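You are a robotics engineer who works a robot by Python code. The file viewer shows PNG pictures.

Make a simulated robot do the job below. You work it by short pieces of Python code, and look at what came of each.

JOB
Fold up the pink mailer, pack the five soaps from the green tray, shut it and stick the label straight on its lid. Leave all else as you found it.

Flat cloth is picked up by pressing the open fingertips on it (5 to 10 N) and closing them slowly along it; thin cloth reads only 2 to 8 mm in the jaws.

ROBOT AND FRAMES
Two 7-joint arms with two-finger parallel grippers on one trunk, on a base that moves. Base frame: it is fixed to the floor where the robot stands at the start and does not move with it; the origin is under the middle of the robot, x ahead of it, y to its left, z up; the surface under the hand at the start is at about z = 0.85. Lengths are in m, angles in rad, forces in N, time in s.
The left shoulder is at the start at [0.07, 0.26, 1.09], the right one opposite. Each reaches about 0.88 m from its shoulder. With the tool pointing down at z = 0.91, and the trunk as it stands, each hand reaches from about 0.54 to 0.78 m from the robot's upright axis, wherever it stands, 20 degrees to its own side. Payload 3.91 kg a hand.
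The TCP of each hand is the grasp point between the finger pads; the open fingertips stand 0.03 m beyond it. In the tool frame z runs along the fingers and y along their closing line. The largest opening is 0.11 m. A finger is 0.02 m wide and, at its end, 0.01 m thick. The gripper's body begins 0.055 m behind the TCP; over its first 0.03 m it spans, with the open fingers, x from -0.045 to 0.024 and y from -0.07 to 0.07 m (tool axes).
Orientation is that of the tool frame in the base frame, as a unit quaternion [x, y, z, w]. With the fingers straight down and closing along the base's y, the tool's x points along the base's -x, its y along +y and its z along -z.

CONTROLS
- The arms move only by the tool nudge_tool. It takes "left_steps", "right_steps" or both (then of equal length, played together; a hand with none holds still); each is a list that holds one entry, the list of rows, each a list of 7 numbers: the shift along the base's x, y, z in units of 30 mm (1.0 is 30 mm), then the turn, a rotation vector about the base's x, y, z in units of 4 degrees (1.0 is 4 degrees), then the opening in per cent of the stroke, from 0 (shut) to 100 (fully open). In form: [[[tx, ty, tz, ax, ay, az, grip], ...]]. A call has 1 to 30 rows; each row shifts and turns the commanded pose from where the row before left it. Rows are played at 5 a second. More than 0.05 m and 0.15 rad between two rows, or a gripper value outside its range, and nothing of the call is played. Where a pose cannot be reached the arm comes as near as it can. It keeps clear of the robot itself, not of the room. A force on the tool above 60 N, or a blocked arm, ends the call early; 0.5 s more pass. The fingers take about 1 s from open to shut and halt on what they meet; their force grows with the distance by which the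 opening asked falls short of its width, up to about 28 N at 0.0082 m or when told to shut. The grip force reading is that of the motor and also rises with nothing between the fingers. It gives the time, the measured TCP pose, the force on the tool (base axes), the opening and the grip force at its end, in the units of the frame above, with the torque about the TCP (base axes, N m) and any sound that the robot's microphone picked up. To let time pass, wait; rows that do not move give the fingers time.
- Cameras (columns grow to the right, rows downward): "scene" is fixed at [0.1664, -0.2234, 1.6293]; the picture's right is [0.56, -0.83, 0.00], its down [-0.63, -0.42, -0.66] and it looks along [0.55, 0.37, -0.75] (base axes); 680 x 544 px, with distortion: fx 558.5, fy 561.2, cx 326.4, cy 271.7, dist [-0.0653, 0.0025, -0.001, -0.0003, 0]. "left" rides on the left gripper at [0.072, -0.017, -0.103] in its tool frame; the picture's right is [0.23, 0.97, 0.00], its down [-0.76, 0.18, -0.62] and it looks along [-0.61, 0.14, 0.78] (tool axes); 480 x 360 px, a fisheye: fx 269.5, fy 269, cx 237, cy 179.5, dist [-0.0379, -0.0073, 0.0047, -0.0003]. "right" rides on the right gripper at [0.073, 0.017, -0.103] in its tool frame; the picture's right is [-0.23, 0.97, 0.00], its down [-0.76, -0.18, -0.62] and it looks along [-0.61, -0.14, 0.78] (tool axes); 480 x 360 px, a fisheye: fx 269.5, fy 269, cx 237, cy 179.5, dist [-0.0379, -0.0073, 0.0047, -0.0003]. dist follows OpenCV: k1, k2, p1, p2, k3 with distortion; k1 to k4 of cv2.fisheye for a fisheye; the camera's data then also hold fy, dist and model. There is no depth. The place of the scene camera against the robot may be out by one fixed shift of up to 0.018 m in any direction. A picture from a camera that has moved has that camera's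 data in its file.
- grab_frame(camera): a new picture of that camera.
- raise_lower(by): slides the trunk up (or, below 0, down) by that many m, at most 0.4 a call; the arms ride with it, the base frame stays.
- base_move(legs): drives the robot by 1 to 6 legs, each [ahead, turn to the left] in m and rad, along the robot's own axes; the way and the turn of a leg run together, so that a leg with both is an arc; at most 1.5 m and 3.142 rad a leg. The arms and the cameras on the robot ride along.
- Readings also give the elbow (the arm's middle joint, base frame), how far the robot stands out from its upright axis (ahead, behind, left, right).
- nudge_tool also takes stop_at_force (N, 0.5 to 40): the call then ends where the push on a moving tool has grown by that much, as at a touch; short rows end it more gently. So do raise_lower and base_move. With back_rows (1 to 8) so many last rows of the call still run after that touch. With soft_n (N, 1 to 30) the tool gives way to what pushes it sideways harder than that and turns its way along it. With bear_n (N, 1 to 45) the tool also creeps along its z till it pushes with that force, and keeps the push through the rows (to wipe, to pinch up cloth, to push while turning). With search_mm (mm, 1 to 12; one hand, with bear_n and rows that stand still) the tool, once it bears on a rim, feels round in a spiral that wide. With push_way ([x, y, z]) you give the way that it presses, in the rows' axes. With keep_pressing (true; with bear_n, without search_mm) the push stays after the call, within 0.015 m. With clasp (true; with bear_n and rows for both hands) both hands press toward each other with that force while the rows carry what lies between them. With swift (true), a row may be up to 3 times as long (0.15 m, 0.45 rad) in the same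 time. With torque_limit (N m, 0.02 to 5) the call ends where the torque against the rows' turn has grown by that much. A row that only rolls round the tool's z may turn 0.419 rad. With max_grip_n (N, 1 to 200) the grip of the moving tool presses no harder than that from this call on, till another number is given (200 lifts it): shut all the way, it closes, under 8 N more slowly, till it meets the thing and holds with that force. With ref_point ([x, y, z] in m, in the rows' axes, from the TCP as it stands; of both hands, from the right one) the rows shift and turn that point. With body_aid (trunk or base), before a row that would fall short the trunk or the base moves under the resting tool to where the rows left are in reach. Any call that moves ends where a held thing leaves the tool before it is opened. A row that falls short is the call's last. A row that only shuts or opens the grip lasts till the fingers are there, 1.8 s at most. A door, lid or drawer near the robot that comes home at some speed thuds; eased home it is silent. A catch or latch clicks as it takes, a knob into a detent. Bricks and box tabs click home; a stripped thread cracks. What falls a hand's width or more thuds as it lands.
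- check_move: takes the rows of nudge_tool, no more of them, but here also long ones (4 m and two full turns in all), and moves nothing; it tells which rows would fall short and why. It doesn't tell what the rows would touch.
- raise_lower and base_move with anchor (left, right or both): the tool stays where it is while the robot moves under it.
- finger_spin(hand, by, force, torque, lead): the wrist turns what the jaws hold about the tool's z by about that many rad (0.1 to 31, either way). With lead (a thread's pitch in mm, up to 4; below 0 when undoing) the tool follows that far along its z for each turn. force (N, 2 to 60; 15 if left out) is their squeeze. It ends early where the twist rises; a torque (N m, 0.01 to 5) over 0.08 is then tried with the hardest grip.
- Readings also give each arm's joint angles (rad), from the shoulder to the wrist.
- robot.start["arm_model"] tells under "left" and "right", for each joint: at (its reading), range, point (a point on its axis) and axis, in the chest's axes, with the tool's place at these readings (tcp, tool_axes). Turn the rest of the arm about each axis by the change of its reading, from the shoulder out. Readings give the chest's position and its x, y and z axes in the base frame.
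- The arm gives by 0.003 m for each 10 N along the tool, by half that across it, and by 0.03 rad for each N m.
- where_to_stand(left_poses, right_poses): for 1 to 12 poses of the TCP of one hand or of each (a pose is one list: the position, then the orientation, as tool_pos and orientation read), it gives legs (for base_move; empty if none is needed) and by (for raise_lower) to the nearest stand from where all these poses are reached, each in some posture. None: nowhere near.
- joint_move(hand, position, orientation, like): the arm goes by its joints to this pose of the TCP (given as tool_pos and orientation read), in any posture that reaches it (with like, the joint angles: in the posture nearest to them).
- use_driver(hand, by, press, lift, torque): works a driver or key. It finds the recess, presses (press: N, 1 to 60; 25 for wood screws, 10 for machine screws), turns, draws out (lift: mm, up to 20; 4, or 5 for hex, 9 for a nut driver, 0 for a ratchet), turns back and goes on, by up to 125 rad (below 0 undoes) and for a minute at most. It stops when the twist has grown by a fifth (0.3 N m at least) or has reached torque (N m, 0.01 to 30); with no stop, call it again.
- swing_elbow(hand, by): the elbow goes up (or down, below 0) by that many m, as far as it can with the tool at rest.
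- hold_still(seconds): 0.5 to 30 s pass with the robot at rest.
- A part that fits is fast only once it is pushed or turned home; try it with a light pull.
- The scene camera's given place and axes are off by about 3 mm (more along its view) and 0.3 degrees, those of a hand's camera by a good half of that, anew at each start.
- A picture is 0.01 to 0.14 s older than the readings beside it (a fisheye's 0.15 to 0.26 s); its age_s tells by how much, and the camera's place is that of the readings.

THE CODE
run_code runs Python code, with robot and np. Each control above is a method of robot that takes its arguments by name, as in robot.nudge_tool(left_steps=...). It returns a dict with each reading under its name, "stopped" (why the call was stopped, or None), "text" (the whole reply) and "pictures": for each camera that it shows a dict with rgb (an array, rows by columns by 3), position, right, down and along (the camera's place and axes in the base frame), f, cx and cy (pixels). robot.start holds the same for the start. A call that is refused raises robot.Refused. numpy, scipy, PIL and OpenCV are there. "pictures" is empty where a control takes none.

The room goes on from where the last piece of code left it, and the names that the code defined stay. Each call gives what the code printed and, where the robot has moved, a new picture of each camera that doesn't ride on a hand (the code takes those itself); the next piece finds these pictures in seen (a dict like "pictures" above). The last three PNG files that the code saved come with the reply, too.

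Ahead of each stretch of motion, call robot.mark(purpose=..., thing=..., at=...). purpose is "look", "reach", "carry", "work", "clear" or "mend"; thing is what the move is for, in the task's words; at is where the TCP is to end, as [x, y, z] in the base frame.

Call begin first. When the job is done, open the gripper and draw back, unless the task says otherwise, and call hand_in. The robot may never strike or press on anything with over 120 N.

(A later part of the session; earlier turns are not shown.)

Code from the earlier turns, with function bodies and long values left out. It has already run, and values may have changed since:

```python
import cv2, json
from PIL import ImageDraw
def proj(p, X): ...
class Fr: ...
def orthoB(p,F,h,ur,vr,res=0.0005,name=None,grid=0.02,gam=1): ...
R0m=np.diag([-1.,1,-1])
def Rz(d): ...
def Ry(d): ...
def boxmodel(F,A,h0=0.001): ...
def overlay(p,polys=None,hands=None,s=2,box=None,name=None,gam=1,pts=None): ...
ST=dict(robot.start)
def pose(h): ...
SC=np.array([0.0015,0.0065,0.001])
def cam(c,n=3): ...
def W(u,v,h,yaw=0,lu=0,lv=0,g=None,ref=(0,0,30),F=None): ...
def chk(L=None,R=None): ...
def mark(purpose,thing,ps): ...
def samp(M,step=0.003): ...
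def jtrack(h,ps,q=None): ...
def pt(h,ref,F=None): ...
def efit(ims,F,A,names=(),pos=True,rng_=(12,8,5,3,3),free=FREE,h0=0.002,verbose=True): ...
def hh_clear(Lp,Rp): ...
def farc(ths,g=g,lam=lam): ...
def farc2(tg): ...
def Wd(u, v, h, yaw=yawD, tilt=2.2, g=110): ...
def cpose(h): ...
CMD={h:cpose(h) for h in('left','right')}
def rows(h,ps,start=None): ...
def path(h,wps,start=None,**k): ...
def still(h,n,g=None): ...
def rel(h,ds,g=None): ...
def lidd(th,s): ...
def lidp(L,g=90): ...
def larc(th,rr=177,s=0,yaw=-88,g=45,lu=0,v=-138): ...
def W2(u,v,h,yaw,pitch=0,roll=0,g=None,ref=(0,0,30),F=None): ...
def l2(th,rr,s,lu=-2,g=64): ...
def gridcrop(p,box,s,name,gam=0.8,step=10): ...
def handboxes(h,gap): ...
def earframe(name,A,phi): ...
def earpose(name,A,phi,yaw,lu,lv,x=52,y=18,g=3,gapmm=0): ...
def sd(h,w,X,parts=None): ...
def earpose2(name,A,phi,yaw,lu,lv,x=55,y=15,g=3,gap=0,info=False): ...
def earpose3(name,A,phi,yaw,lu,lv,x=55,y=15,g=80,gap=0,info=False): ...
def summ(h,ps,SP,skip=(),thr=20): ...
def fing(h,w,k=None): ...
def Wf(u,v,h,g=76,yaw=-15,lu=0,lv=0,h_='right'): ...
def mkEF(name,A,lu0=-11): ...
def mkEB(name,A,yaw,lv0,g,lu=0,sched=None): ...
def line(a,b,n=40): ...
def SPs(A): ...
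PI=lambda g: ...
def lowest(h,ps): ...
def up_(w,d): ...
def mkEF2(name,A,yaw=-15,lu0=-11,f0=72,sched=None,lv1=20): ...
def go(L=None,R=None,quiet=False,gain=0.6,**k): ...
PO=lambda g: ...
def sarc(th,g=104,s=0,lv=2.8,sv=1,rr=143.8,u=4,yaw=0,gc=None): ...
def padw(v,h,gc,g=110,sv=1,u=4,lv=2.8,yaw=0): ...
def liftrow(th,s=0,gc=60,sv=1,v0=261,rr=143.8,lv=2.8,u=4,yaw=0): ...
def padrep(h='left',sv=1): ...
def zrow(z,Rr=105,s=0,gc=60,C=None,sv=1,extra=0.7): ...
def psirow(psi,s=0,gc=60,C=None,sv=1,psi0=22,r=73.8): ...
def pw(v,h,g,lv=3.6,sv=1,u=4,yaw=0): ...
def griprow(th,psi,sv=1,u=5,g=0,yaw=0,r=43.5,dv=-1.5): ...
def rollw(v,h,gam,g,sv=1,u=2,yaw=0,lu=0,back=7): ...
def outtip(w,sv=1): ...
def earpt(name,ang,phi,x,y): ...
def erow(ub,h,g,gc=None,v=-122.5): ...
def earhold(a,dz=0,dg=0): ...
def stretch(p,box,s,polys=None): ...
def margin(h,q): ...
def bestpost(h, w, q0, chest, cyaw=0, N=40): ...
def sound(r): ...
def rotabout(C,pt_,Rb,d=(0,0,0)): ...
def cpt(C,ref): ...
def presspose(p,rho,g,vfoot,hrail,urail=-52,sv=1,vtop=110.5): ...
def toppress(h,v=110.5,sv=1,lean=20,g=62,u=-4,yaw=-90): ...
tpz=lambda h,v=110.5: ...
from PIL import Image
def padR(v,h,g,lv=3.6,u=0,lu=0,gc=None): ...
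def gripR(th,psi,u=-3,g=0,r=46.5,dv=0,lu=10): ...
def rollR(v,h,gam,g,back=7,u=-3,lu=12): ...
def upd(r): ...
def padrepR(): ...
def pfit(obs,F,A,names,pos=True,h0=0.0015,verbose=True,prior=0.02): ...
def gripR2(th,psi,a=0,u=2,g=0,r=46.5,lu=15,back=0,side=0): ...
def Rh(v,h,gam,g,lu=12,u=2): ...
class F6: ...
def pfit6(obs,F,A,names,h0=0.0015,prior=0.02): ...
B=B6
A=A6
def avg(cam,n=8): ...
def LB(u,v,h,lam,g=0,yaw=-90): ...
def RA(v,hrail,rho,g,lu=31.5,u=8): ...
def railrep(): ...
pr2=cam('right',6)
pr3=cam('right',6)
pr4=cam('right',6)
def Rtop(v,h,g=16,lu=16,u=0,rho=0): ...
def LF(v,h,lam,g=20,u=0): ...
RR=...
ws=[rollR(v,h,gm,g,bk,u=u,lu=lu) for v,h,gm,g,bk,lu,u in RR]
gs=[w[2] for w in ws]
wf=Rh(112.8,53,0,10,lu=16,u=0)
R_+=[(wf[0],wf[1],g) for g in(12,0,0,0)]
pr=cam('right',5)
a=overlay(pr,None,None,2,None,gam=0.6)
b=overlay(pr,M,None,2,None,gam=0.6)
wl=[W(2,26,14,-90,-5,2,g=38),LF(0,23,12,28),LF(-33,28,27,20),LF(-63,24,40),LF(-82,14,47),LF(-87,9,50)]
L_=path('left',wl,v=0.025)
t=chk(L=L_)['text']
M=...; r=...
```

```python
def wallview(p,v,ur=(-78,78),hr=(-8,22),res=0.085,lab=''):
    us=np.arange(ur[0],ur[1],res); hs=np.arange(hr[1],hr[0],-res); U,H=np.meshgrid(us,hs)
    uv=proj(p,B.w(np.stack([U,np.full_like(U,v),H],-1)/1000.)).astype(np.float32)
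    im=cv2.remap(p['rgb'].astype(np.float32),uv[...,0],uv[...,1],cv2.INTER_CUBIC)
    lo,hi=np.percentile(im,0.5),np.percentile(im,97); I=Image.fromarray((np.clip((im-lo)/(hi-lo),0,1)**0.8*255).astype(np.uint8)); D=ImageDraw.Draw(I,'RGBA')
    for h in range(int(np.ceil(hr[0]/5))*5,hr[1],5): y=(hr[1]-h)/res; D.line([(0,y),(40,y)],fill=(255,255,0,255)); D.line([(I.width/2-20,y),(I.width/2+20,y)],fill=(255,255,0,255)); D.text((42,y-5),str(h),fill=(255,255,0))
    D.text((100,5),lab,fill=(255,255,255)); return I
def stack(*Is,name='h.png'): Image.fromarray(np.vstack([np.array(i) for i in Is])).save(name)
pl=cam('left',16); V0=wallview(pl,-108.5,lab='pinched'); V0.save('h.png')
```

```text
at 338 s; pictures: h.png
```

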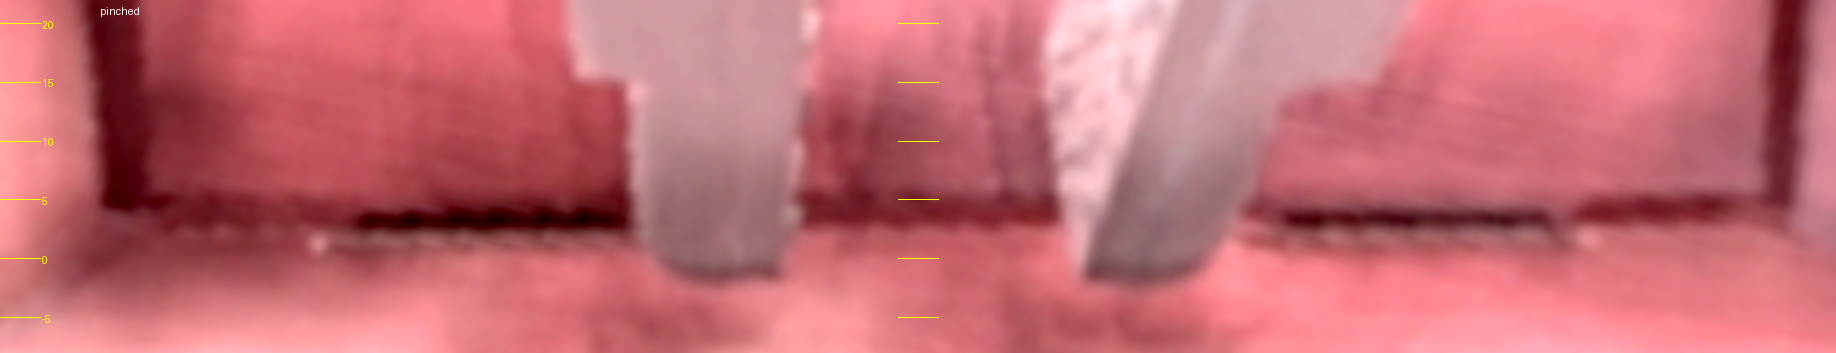

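```python
L_=[LF(v,h,50) for v,h in((-90,5.5),(-92.5,5),(-94.5,4.5),(-96,4.5),(-97.5,4.5),(-99,4.5))]
assert 'every row' in chk(L=L_)['text']
mark('reach','foot of the right inner wall of the pink mailer',L_)
r=go(L=L_,stop_at_force=2.5); print(pt('left',(10,0,30)),pt('left',(-10,0,30)))
mark('work','hold the foot of the right inner wall against the ears',still('left',1))
r=go(L=still('left',5),bear_n=14,push_way=[0,0,-1],keep_pressing=True); print(pt('left',(10,0,30)),pt('left',(-10,0,30)))
CMD['right']=cpose('right')
pl=cam('left',10); V1=wallview(pl,-108.5,lab='L at foot'); stack(V0,V1)
```

```text
check 6 rows: every row is in reach
>>> ["stopped in row 6 (left hand): the force on the tool changed by as much as was asked; the commanded pose now lies on the row's line, as far along as the tool got"]
left vs plan [ 0.8  3.8 -0. ]
STOPPED: stopped in row 6 (left hand): the force on the tool changed by as much as was asked; the commanded pose now lies on the row's line, as far along as the tool got
L tip[   0.7 -101.6   12.1] yaw -90.4 lu -0.2 lv 49.9 gap 20.1 gf 0.1 F[-0.8  0.6 -0.1] T[-0.    0.02  0.04] q[ 1.06  0.31 -1.92  1.28 -0.39  0.35  0.72]
R tip[   2.1 -112.6   51.2] yaw 179.9 lu 16.0 lv 0.2 gap 8.2 gf 27.7 F[-0.1 -1.4 -0.9] T[-0.13  0.07 -0.05] q[ 1.31 -0.03 -2.    1.65 -1.28 -0.55  0.38]
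  | stops so far: 1, the hardest at 68 N
t 339.6 chest z 1.3926
[  0.72628208 -95.20639218   4.4398692 ] [   0.64705728 -108.07681923   19.7482274 ]
left vs plan [ 0.3 -1.1 -5.2]
L tip[   1.2 -101.6   10.2] yaw -90.1 lu 0.1 lv 50.7 gap 20.1 gf 0.0 F[ 0.8  1.5 13.8] T[-0.24  0.05 -0.01] q[ 1.05  0.31 -1.92  1.26 -0.38  0.37  0.71]
R tip[   2.1 -112.5   51.2] yaw 179.9 lu 16.1 lv 0.1 gap 8.2 gf 27.9 F[ 1.3 -1.  -0.1] T[-0.08 -0.45 -0.11] q[ 1.31 -0.03 -2.    1.64 -1.27 -0.55  0.38]
  | left_mean force: [0.47, 1.71, 11.11]
  | left_still pressing with: 14
  | right_mean force: [1.65, -0.8, 0.47]
  | stops so far: 1, the hardest at 68 N
t 340.7 chest z 1.3922
[  1.26378984 -95.26541897   2.47088354] [   1.19859558 -107.9232832    17.95552828]
at 341 s; pictures: scene, h.png
```

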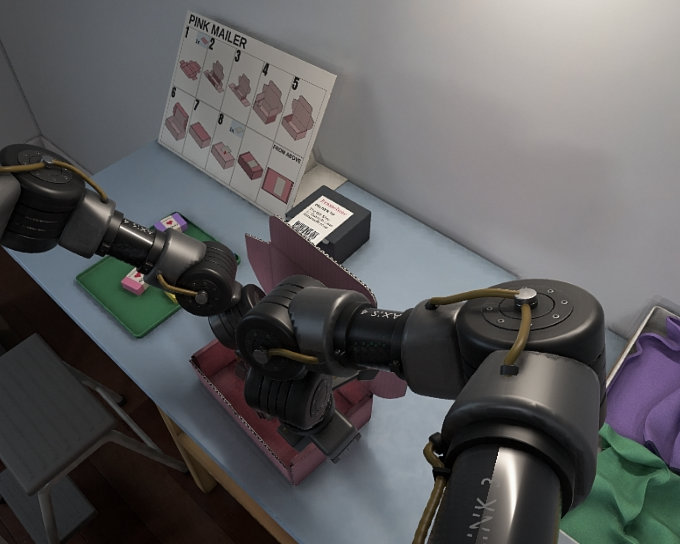

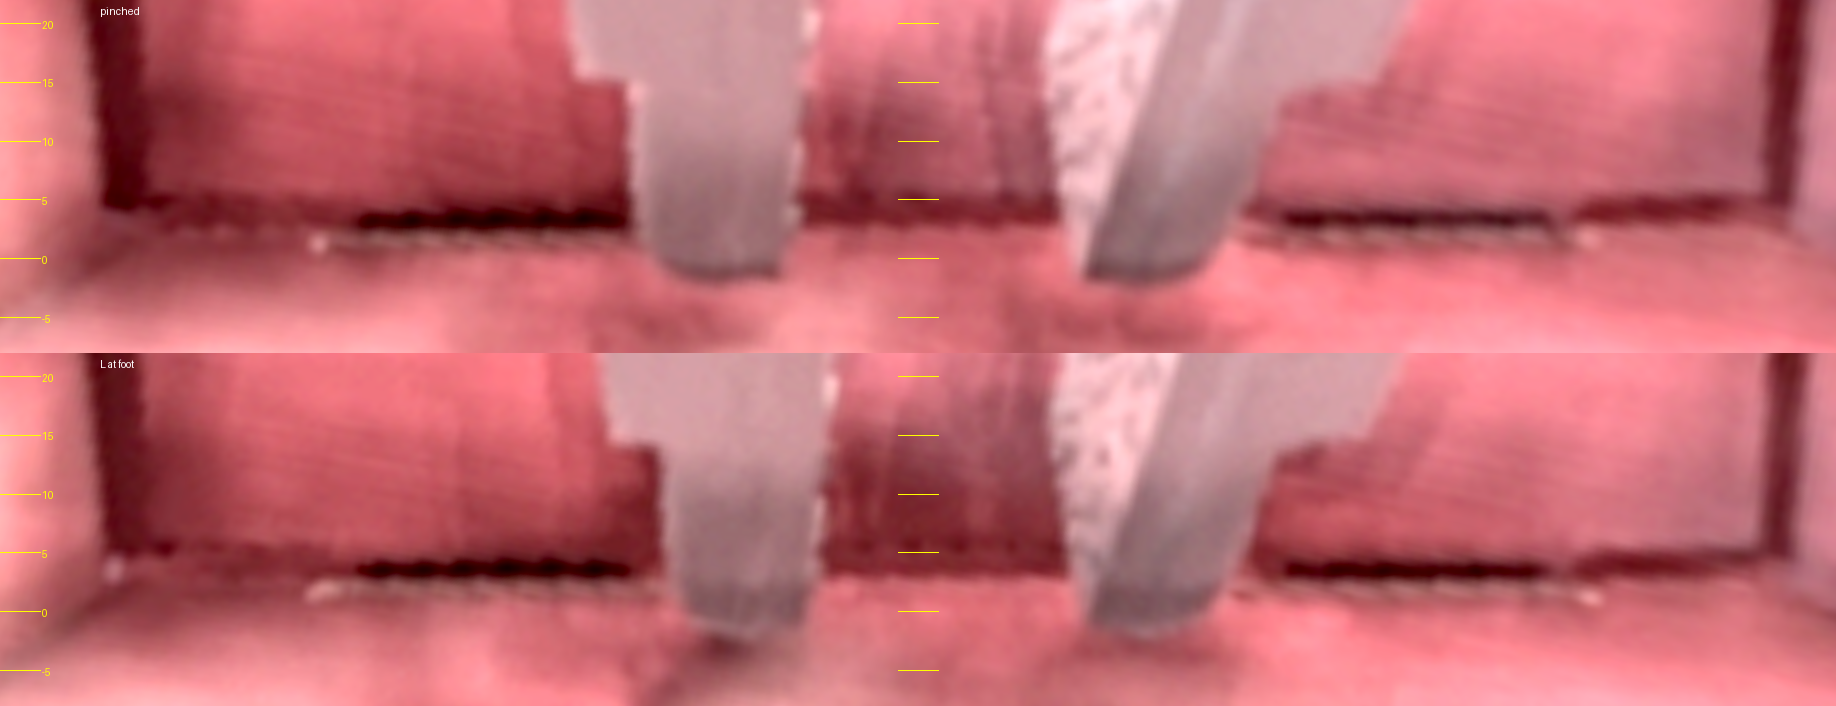

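```python
Lnow=(*pose('left'),20)
def RT(h,v=108.5,lean=17,g=62,u=0): return W(u,-v,h,-270,0,lean,g=g)
for lean in(17,14,12):
    R_=[(CMD['right'][0],CMD['right'][1],22)]
    R_+=path('right',[Rh(114,66,0,24,lu=16,u=-1),Rh(116,86,0,26,lu=16,u=-3),W(-4,-118,94,-215,13,2,g=40),W(-1,-114,92,-250,4,lean*.6,g=56),RT(84,lean=lean)],start=R_[0],v=0.02,w=0.14)
    print(lean,len(R_),summ('right',R_[5:],SPs(dict(A,b=89)),thr=15),hh_clear([Lnow]*len(R_),R_),hh_clear([Lnow],[RT(70,lean=lean)]),jtrack('right',R_))
    chk(R=R_+[RT(h,lean=lean) for h in(76,68,60)])
```

```text
17 17 {'lid': (9.7, 'body2', 11), 'tuck': (8.2, 'body2', 11), 'dR': (10.8, 'body2', 10), 'aR': (12.2, 'tip', 11), 'iR': (12.2, 'tip', 11), 'sR': (14.3, 'tip', 11)} (np.float64(13.3), 'fin', 'tip') (np.float64(10.9), 'motor', 'motor') (array([ 1.38, -0.2 , -1.97,  1.24, -1.47, -0.02,  1.72]), np.float64(0.0002))
check 20 rows: every row is in reach
14 17 {'lid': (9.7, 'body2', 11), 'tuck': (8.1, 'body2', 11), 'dR': (10.3, 'body2', 11), 'aR': (12.4, 'tip', 11), 'iR': (12.4, 'tip', 11), 'sR': (14.1, 'tip', 11)} (np.float64(13.3), 'fin', 'tip') (np.float64(16.7), 'motor', 'motor') (array([ 1.36, -0.15, -1.91,  1.3 , -1.47, -0.09,  1.73]), np.float64(0.0002))
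check 20 rows: every row is in reach
12 17 {'lid': (9.7, 'body2', 11), 'tuck': (8.2, 'body2', 11), 'dR': (10.3, 'body2', 11), 'aR': (12.4, 'tip', 11), 'iR': (12.4, 'tip', 11), 'sR': (13.9, 'tip', 11)} (np.float64(13.3), 'fin', 'tip') (np.float64(20.6), 'motor', 'motor') (array([ 1.34, -0.11, -1.87,  1.34, -1.47, -0.13,  1.73]), np.float64(0.0002))
check 20 rows: every row is in reach
at 341 s; pictures: scene
```

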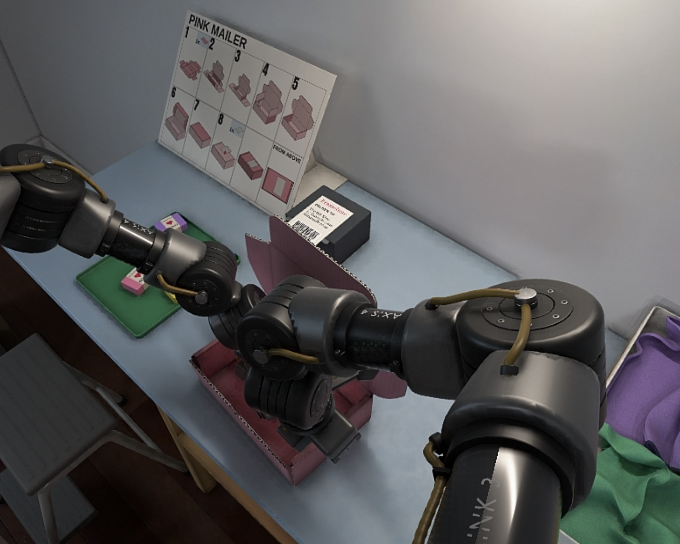

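```python
ch=np.array(ST['chest position']); q0=np.array(ST['right_joint angles'])
for lean,lu in((17,0),(12,0),(8,0),(4,0),(0,0)):
    w=RT(66,lean=lean); q,e=jtrack('right',path('right',[Rh(116,86,0,26,lu=16,u=-3),w]))
    print(lean,q,bestpost('right',w,q,ch,N=30))
```

```text
17 [ 1.33 -0.21 -1.96  1.18 -1.47 -0.07  1.68] (np.float64(0.14633318433228903), array([ 1.42913087, -0.25509682, -2.16141794,  1.24525621, -1.29279106,
        0.09933207,  1.77010861]))
12 [ 1.3  -0.12 -1.86  1.28 -1.46 -0.17  1.69] (np.float64(0.22658196258494478), array([ 1.43415472, -0.17355755, -2.11494814,  1.35444887, -1.23949804,
        0.02160334,  1.79607057]))
8 [ 1.27 -0.05 -1.78  1.36 -1.46 -0.24  1.68] (np.float64(0.2835104143686207), array([ 1.44044212, -0.1148672 , -2.09855496,  1.43418206, -1.18256959,
       -0.02886681,  1.81078774]))
4 [ 1.23  0.01 -1.72  1.43 -1.44 -0.3   1.67] (np.float64(0.3192067128007521), array([ 1.48439276, -0.08222329, -2.16135419,  1.5195787 , -1.05135078,
       -0.03868087,  1.85097504]))
0 [ 1.22  0.07 -1.7   1.5  -1.39 -0.34  1.66] (np.float64(0.3819959339556516), array([ 1.47248911, -0.01943407, -2.13241203,  1.57664584, -1.01146529,
       -0.10144805,  1.83253853]))
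at 341 s; pictures: none, as the robot has not moved
```

```python
R_=[(CMD['right'][0],CMD['right'][1],22)]
R_+=path('right',[Rh(114,66,0,24,lu=16,u=-1),Rh(116,86,0,26,lu=16,u=-3),W(-4,-116,94,-215,13,2,g=40),W(-1,-110,92,-250,4,8,g=56),RT(81,v=104,lean=13)],start=R_[0],v=0.02,w=0.14)
print(len(R_),hh_clear([Lnow]*len(R_),R_),hh_clear([Lnow],[RT(69,v=104,lean=13)]))
assert 'every row' in chk(R=R_)['text']
mark('reach','top of the right side wall of the pink mailer',R_)
r=go(R=R_,gain=1.0)
pl=cam('left',10); V2=wallview(pl,-108.5,lab='R released'); stack(V1,V2)
pr=cam('right',5); M=boxmodel(B,A,0.0015)
a=overlay(pr,None,None,2,None,gam=0.6); b=overlay(pr,M,None,2,None,gam=0.6)
Image.fromarray(np.hstack([np.array(a),np.array(b)])).save('r.png')
```

```text
17 (np.float64(13.3), 'fin', 'tip') (np.float64(15.0), 'motor', 'motor')
check 17 rows: every row is in reach
right vs plan [-1.4 -1.2  3.6]
L tip[   0.7 -101.7   10.3] yaw -90.1 lu 0.1 lv 50.7 gap 20.1 gf 0.1 F[-0.7  1.2 13.7] T[-0.16  0.02 -0.01] q[ 1.05  0.31 -1.92  1.26 -0.38  0.36  0.71]
R tip[  -1.3 -105.1   84.5] yaw 90.2 lu 0.2 lv 12.8 gap 62.2 gf 0.1 F[-0.2  0.5 -0.5] T[-0.03  0.04  0.  ] q[ 1.45 -0.18 -2.08  1.36 -1.29  0.04  1.8 ]
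  | left_still pressing with: 14
  | stops so far: 1, the hardest at 68 N
t 346.1 chest z 1.3927
at 346 s; pictures: scene, h.png, r.png
```

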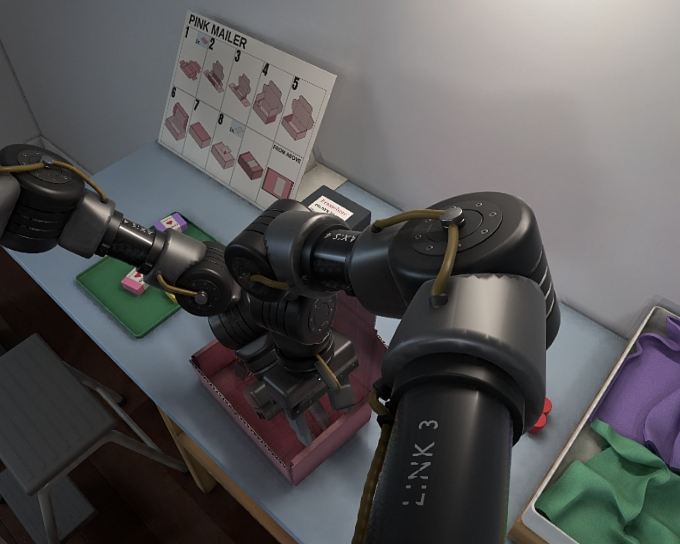

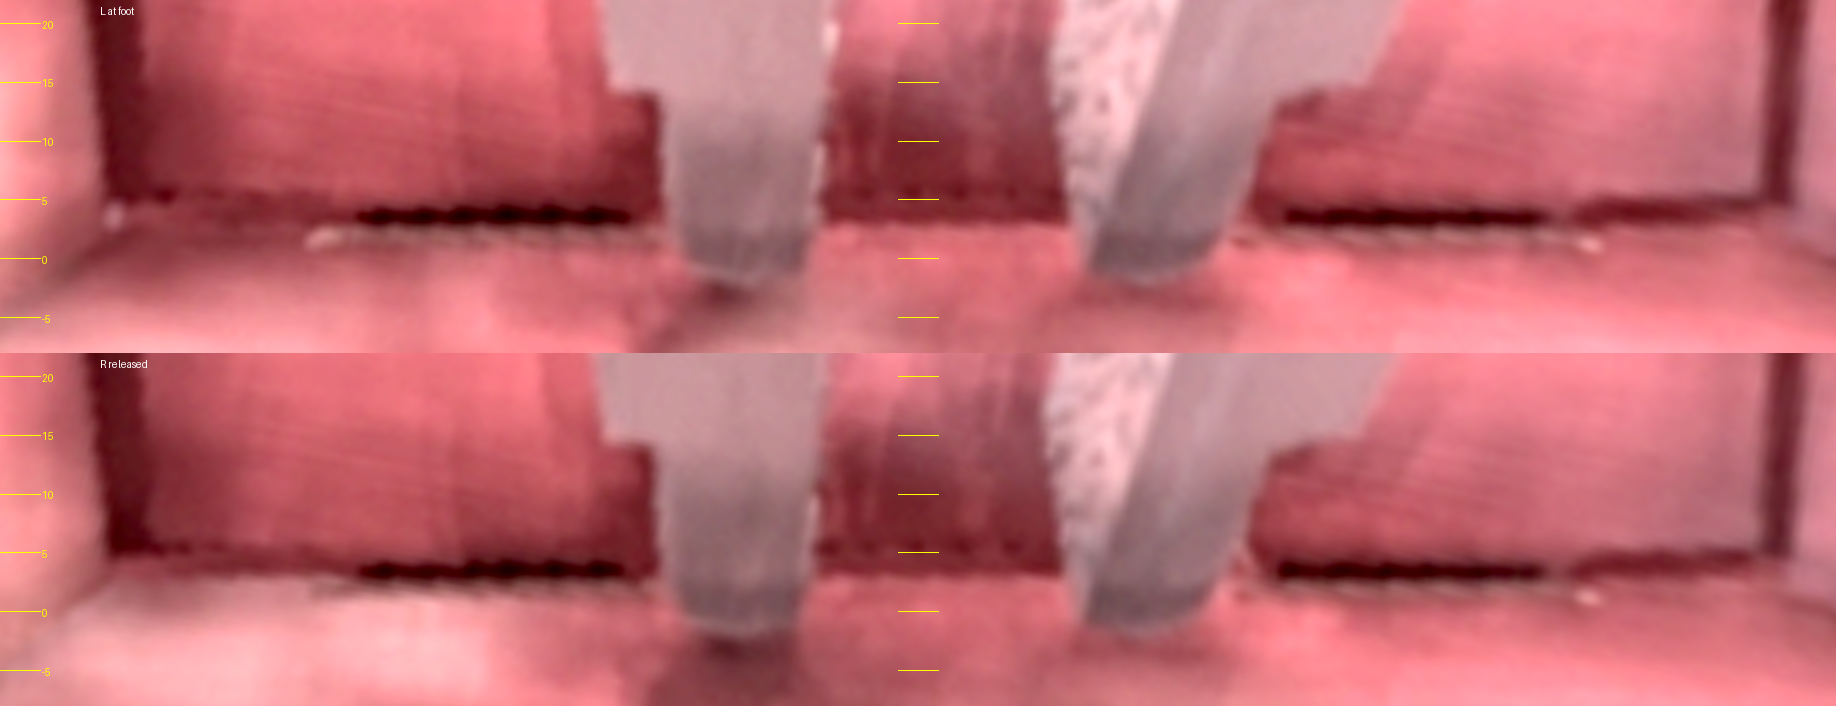

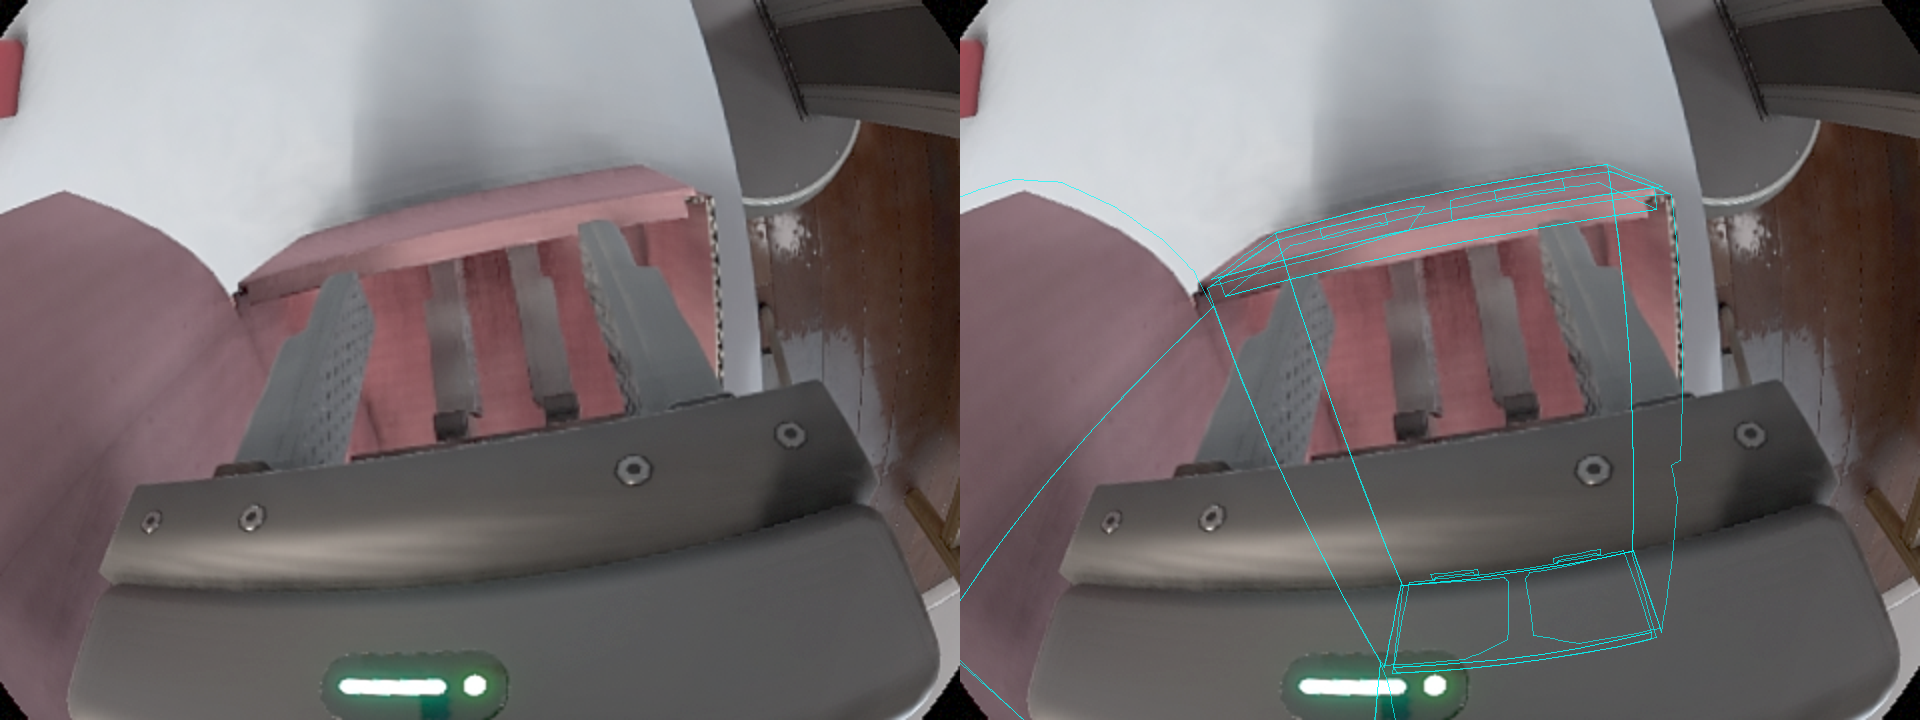

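```python
R_=[RT(h,v=104.5,lean=13) for h in(80,76,73,70.5,68,65.5,64,64,64)]
assert 'every row' in chk(R=R_)['text']
mark('work','press the right tabs of the pink mailer into their slots',R_)
r=go(R=R_,gain=0); CMD['right']=R_[-1][:2]
pl=cam('left',10); V3=wallview(pl,-108.5,lab='press 1'); stack(V2,V3)
pr=cam('right',5); overlay(pr,None,None,5,(100,60,380,180),'r.png',gam=0.7)
```

```text
check 9 rows: every row is in reach
>>> ['heard: click, click']
right vs plan [-0.9 -0.1  0.8]
L tip[  -0.5 -101.8   10.5] yaw -90.0 lu 0.3 lv 50.7 gap 20.1 gf 0.1 F[-0.3  2.2 15.2] T[-0.25  0.04 -0.01] q[ 1.05  0.31 -1.92  1.26 -0.38  0.37  0.71]
R tip[  -0.6 -104.2   71.4] yaw 90.3 lu -0.0 lv 13.4 gap 62.2 gf 0.0 F[ 1.9 -1.1 22.7] T[-0.32  0.15  0.04] q[ 1.43 -0.2  -2.1   1.3  -1.28  0.04  1.76]
  | left_mean force: [0.55, 2.64, 15.23]
  | left_still pressing with: 14
  | right_mean force: [1.39, -0.69, 22.42]
  | heard: click, click
  | stops so far: 1, the hardest at 68 N
t 348.0 chest z 1.394
at 348 s; pictures: scene, h.png, r.png
```

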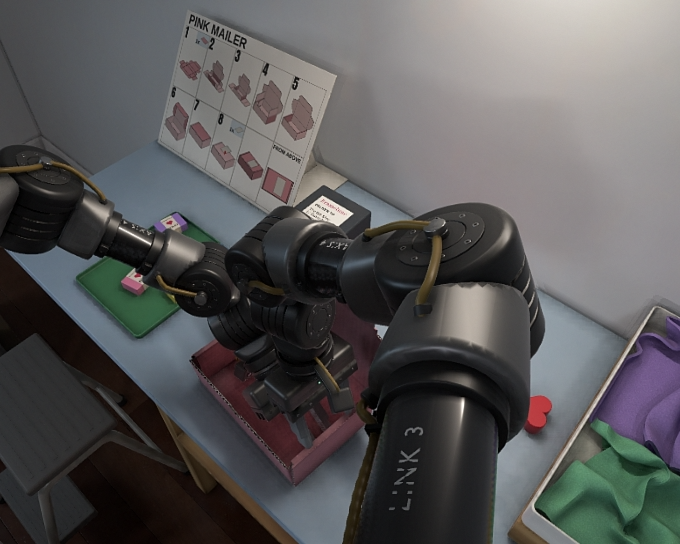

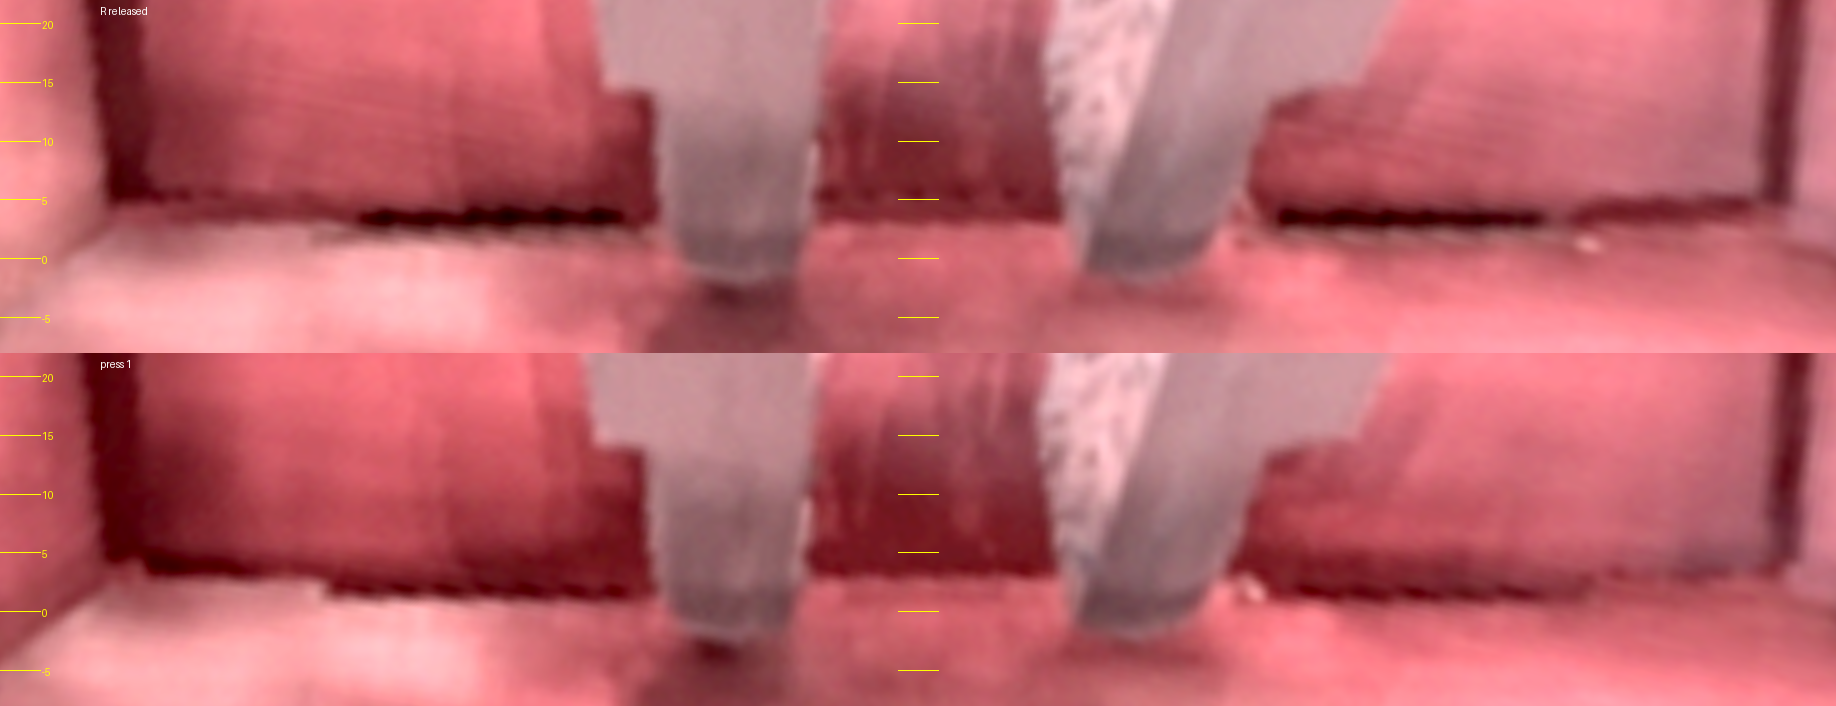

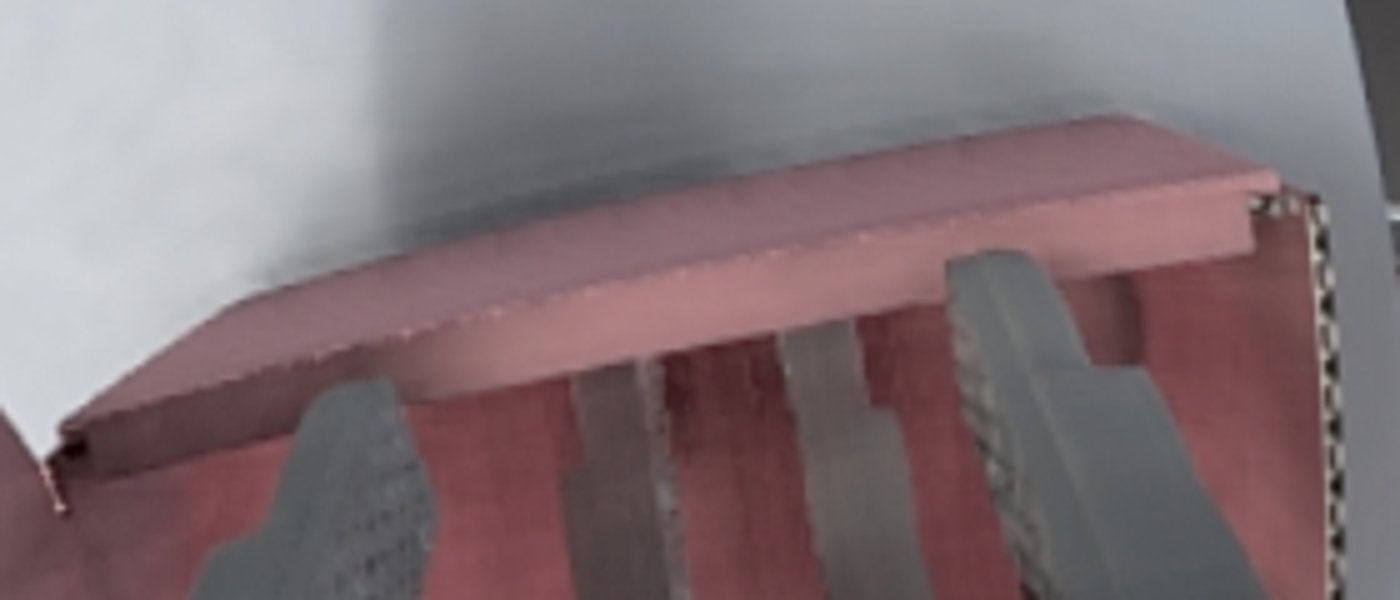

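```python
ps=cam('scene',16)
ims=[wallview(p,108.0,lab=n) for n,p in(('pr2',pr2),('pr3',pr3),('pr4',pr4),('scene',ps))]
stack(*ims)
for p in(pr2,ps): print((B.l(p['position'])*1000).round(0))
```

```text
[   5. -127.  165.]
[-230. -357.  780.]
at 348 s; pictures: h.png
```

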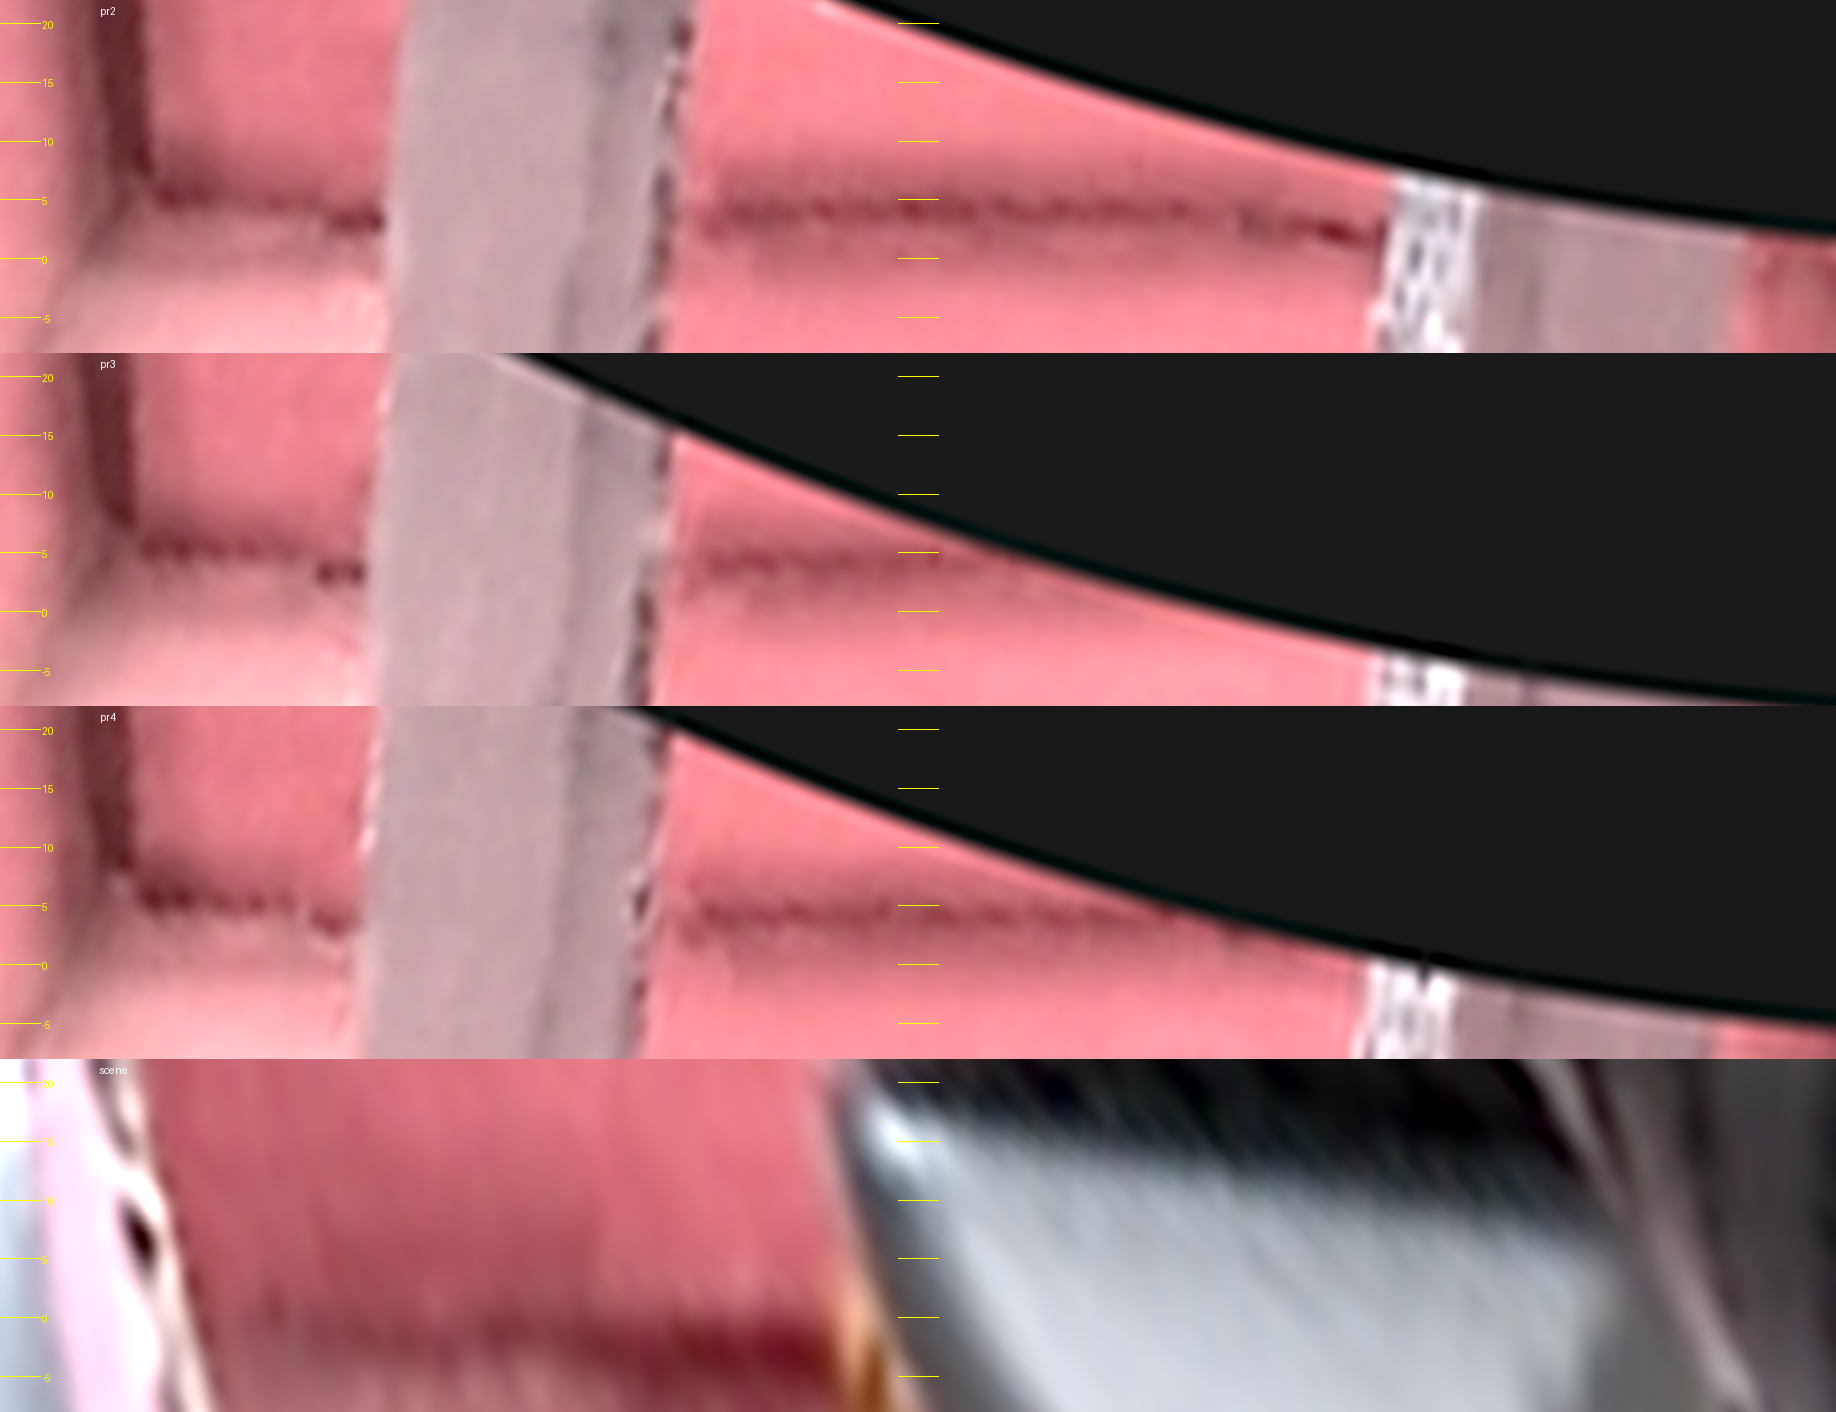

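```python
p0=dict(robot.start['pictures']['scene']); p0['position']=np.array(p0['position'])+SC
print(SC)
gridcrop(p0,(105,200,245,315),9,'s.png',gam=0.8)
F0=Fr(0,0,0)
orthoB(p0,F0,0.027,(0.42,0.72),(0.27,0.57),0.0003,'o.png',grid=0.02,gam=0.8)
```

```text
[0.0015 0.0065 0.001 ]
at 348 s; pictures: s.png, o.png
```

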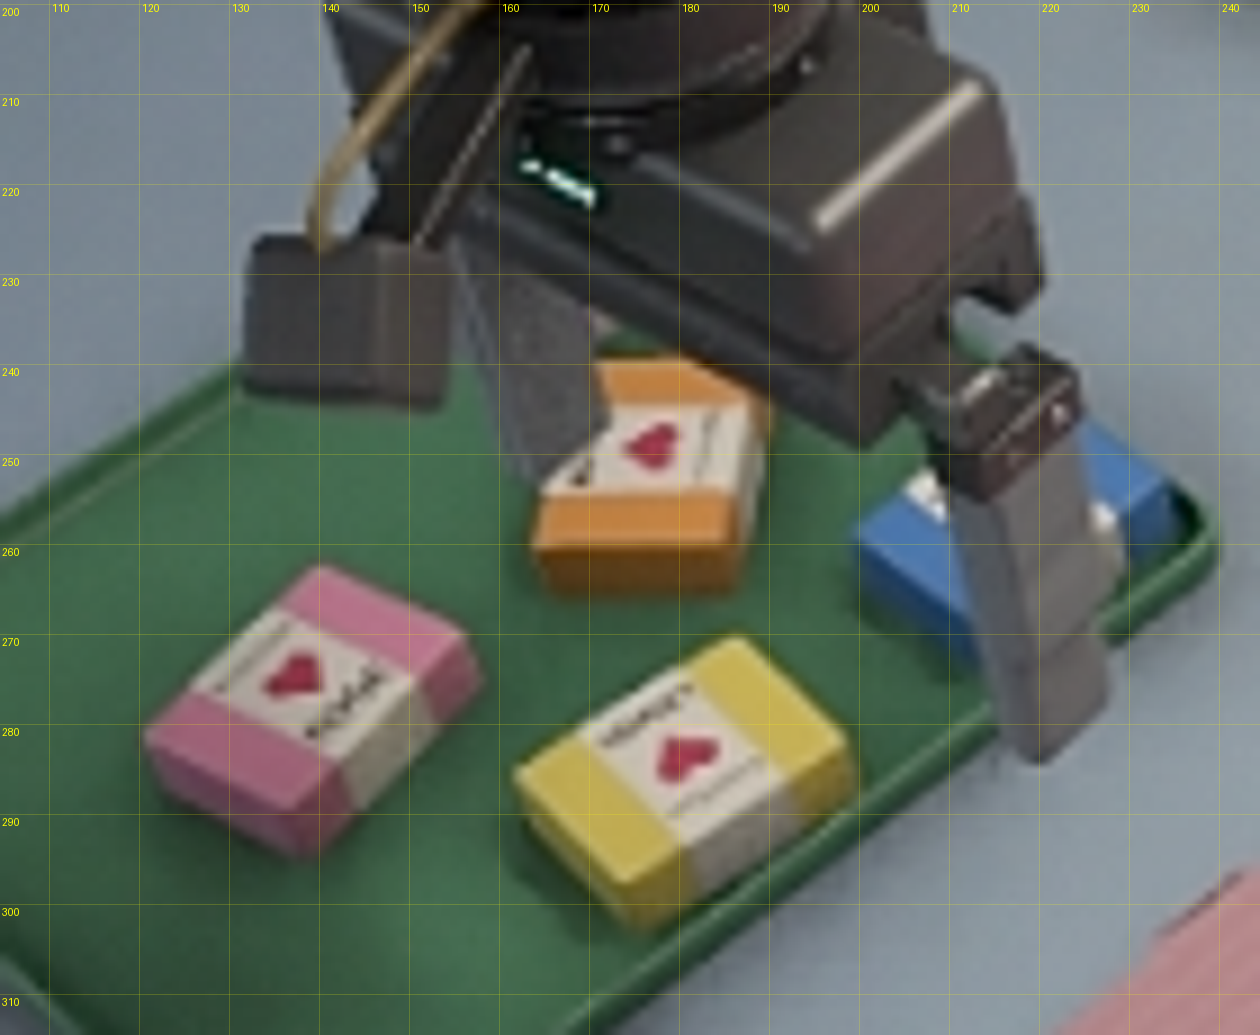

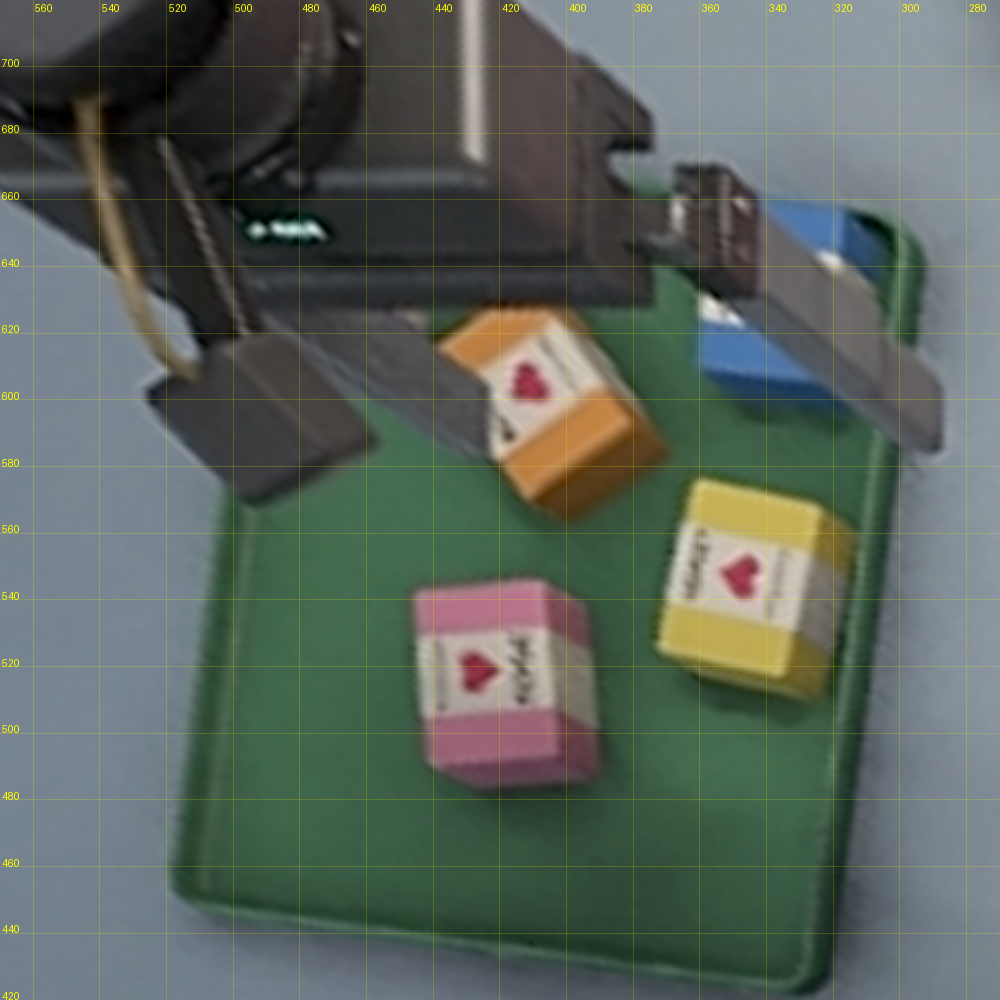

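```python
A.update(b=89,f=87,sR=90,aR=90,bR=90,aL=90,bL=90)
CMD['left']=cpose('left')
def Ww(x,y,h,yaw,lean=0,g=None,ref=(0,0,30)):
    """world-frame waypoint: fingertips at x,y (m), h mm over the table; lean toward the camera side"""
    R=Rz(yaw)@R0m@Ry(-lean); return (np.array([x,y,0.85+h/1000])-R@np.array(ref)/1000.,R,g)
print(Ww(0.5,0.4,100,0,12)[1][:,2])
wl=[LF(-90,8,50),LF(-80,16,47),LF(-60,27,39),LF(-30,40,25,24),W(-6,15,75,-85,0,8,g=36),W(-12,110,112,-55,4,0,g=50),Ww(0.505,0.33,112,-15,9,60),Ww(0.518,0.415,90,4,12,60)]
wr=[RT(82,v=108,lean=11),W(-3,-140,100,-262,2,3,g=58),W(-12,-205,122,-225,6,-4,g=50),W(-15,-250,140,-185,6,-4,g=44)]
L_=path('left',wl,v=0.036,w=0.14); R_=path('right',wr,v=0.034,w=0.14)
L_=[(CMD['left'][0]+[0,0,0.003],CMD['left'][1],20)]+L_; R_=R_+[R_[-1]]*(len(L_)-len(R_))
print(len(L_),summ('left',L_[2:],SPs(A),thr=15),summ('right',R_[2:],SPs(A),thr=20),hh_clear(L_,R_),jtrack('left',L_),jtrack('right',R_))
chk(L_,R_);
```

```text
[ 0.20791169  0.         -0.9781476 ]
22 {'eFL': (14.3, 'cam', 0), 'lid': (11.4, 'body2', 3), 'sL': (14.3, 'cam', 0), 'aL': (8.2, 'cam', 0), 'iL': (8.2, 'cam', 0), 'tuck': (12.2, 'body2', 4)} {'tuck': (19.9, 'body2', 0), 'dR': (14.9, 'body', 0)} (np.float64(23.0), 'motor', 'motor') (array([ 1.4 ,  0.95, -1.93,  1.68, -0.93, -0.3 ,  2.32]), np.float64(0.0001)) (array([ 1.65,  0.36, -2.19,  2.19, -1.01, -0.39,  0.48]), np.float64(0.0001))
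check 22 rows: every row is in reach
at 348 s; pictures: scene
```

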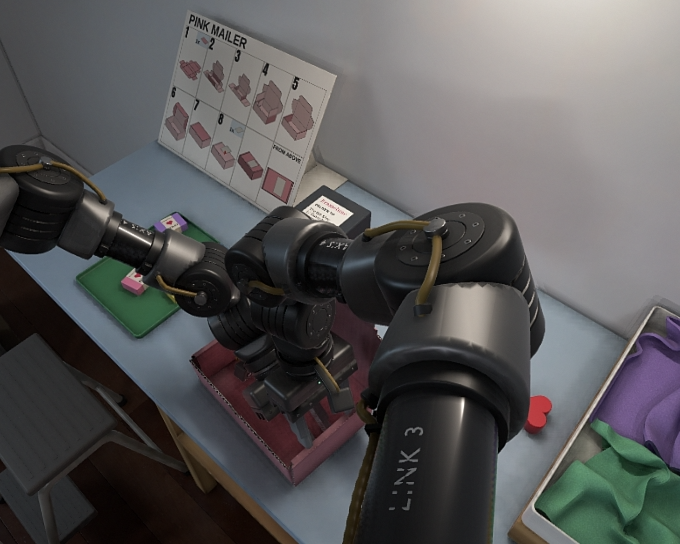

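```python
mark('reach','rose soap on the green tray',L_)
r=go(L_,R_,gain=1.0)
pl=cam('left',5); ps=cam('scene',5); pr=cam('right',4)
overlay(pl,None,None,2,None,'l.png',gam=0.8)
overlay(ps,boxmodel(B,A,0.0015),None,3,(60,170,440,500),'s.png',gam=0.7)
```

```text
left vs plan [ 0.   2.1 -2.8]
right vs plan [-0.6 -1.3 -1.7]
L tip[-39.  341.3  87.1] yaw 17.4 lu 10.7 lv -3.2 gap 59.8 gf 0.0 F[ 0.4 -0.3  0.7] T[-0.05 -0.02  0.  ] q[ 1.4   0.95 -1.93  1.67 -0.93 -0.28  2.31]
R tip[ -15.6 -251.4  138.3] yaw 174.8 lu 5.9 lv -3.8 gap 44.2 gf 0.0 F[ 0.8 -0.2 -0.3] T[-0.01 -0.    0.03] q[ 1.65  0.35 -2.19  2.2  -1.01 -0.39  0.5 ]
  | stops so far: 1, the hardest at 68 N
t 353.4 chest z 1.3959
at 353 s; pictures: scene, l.png, s.png
```

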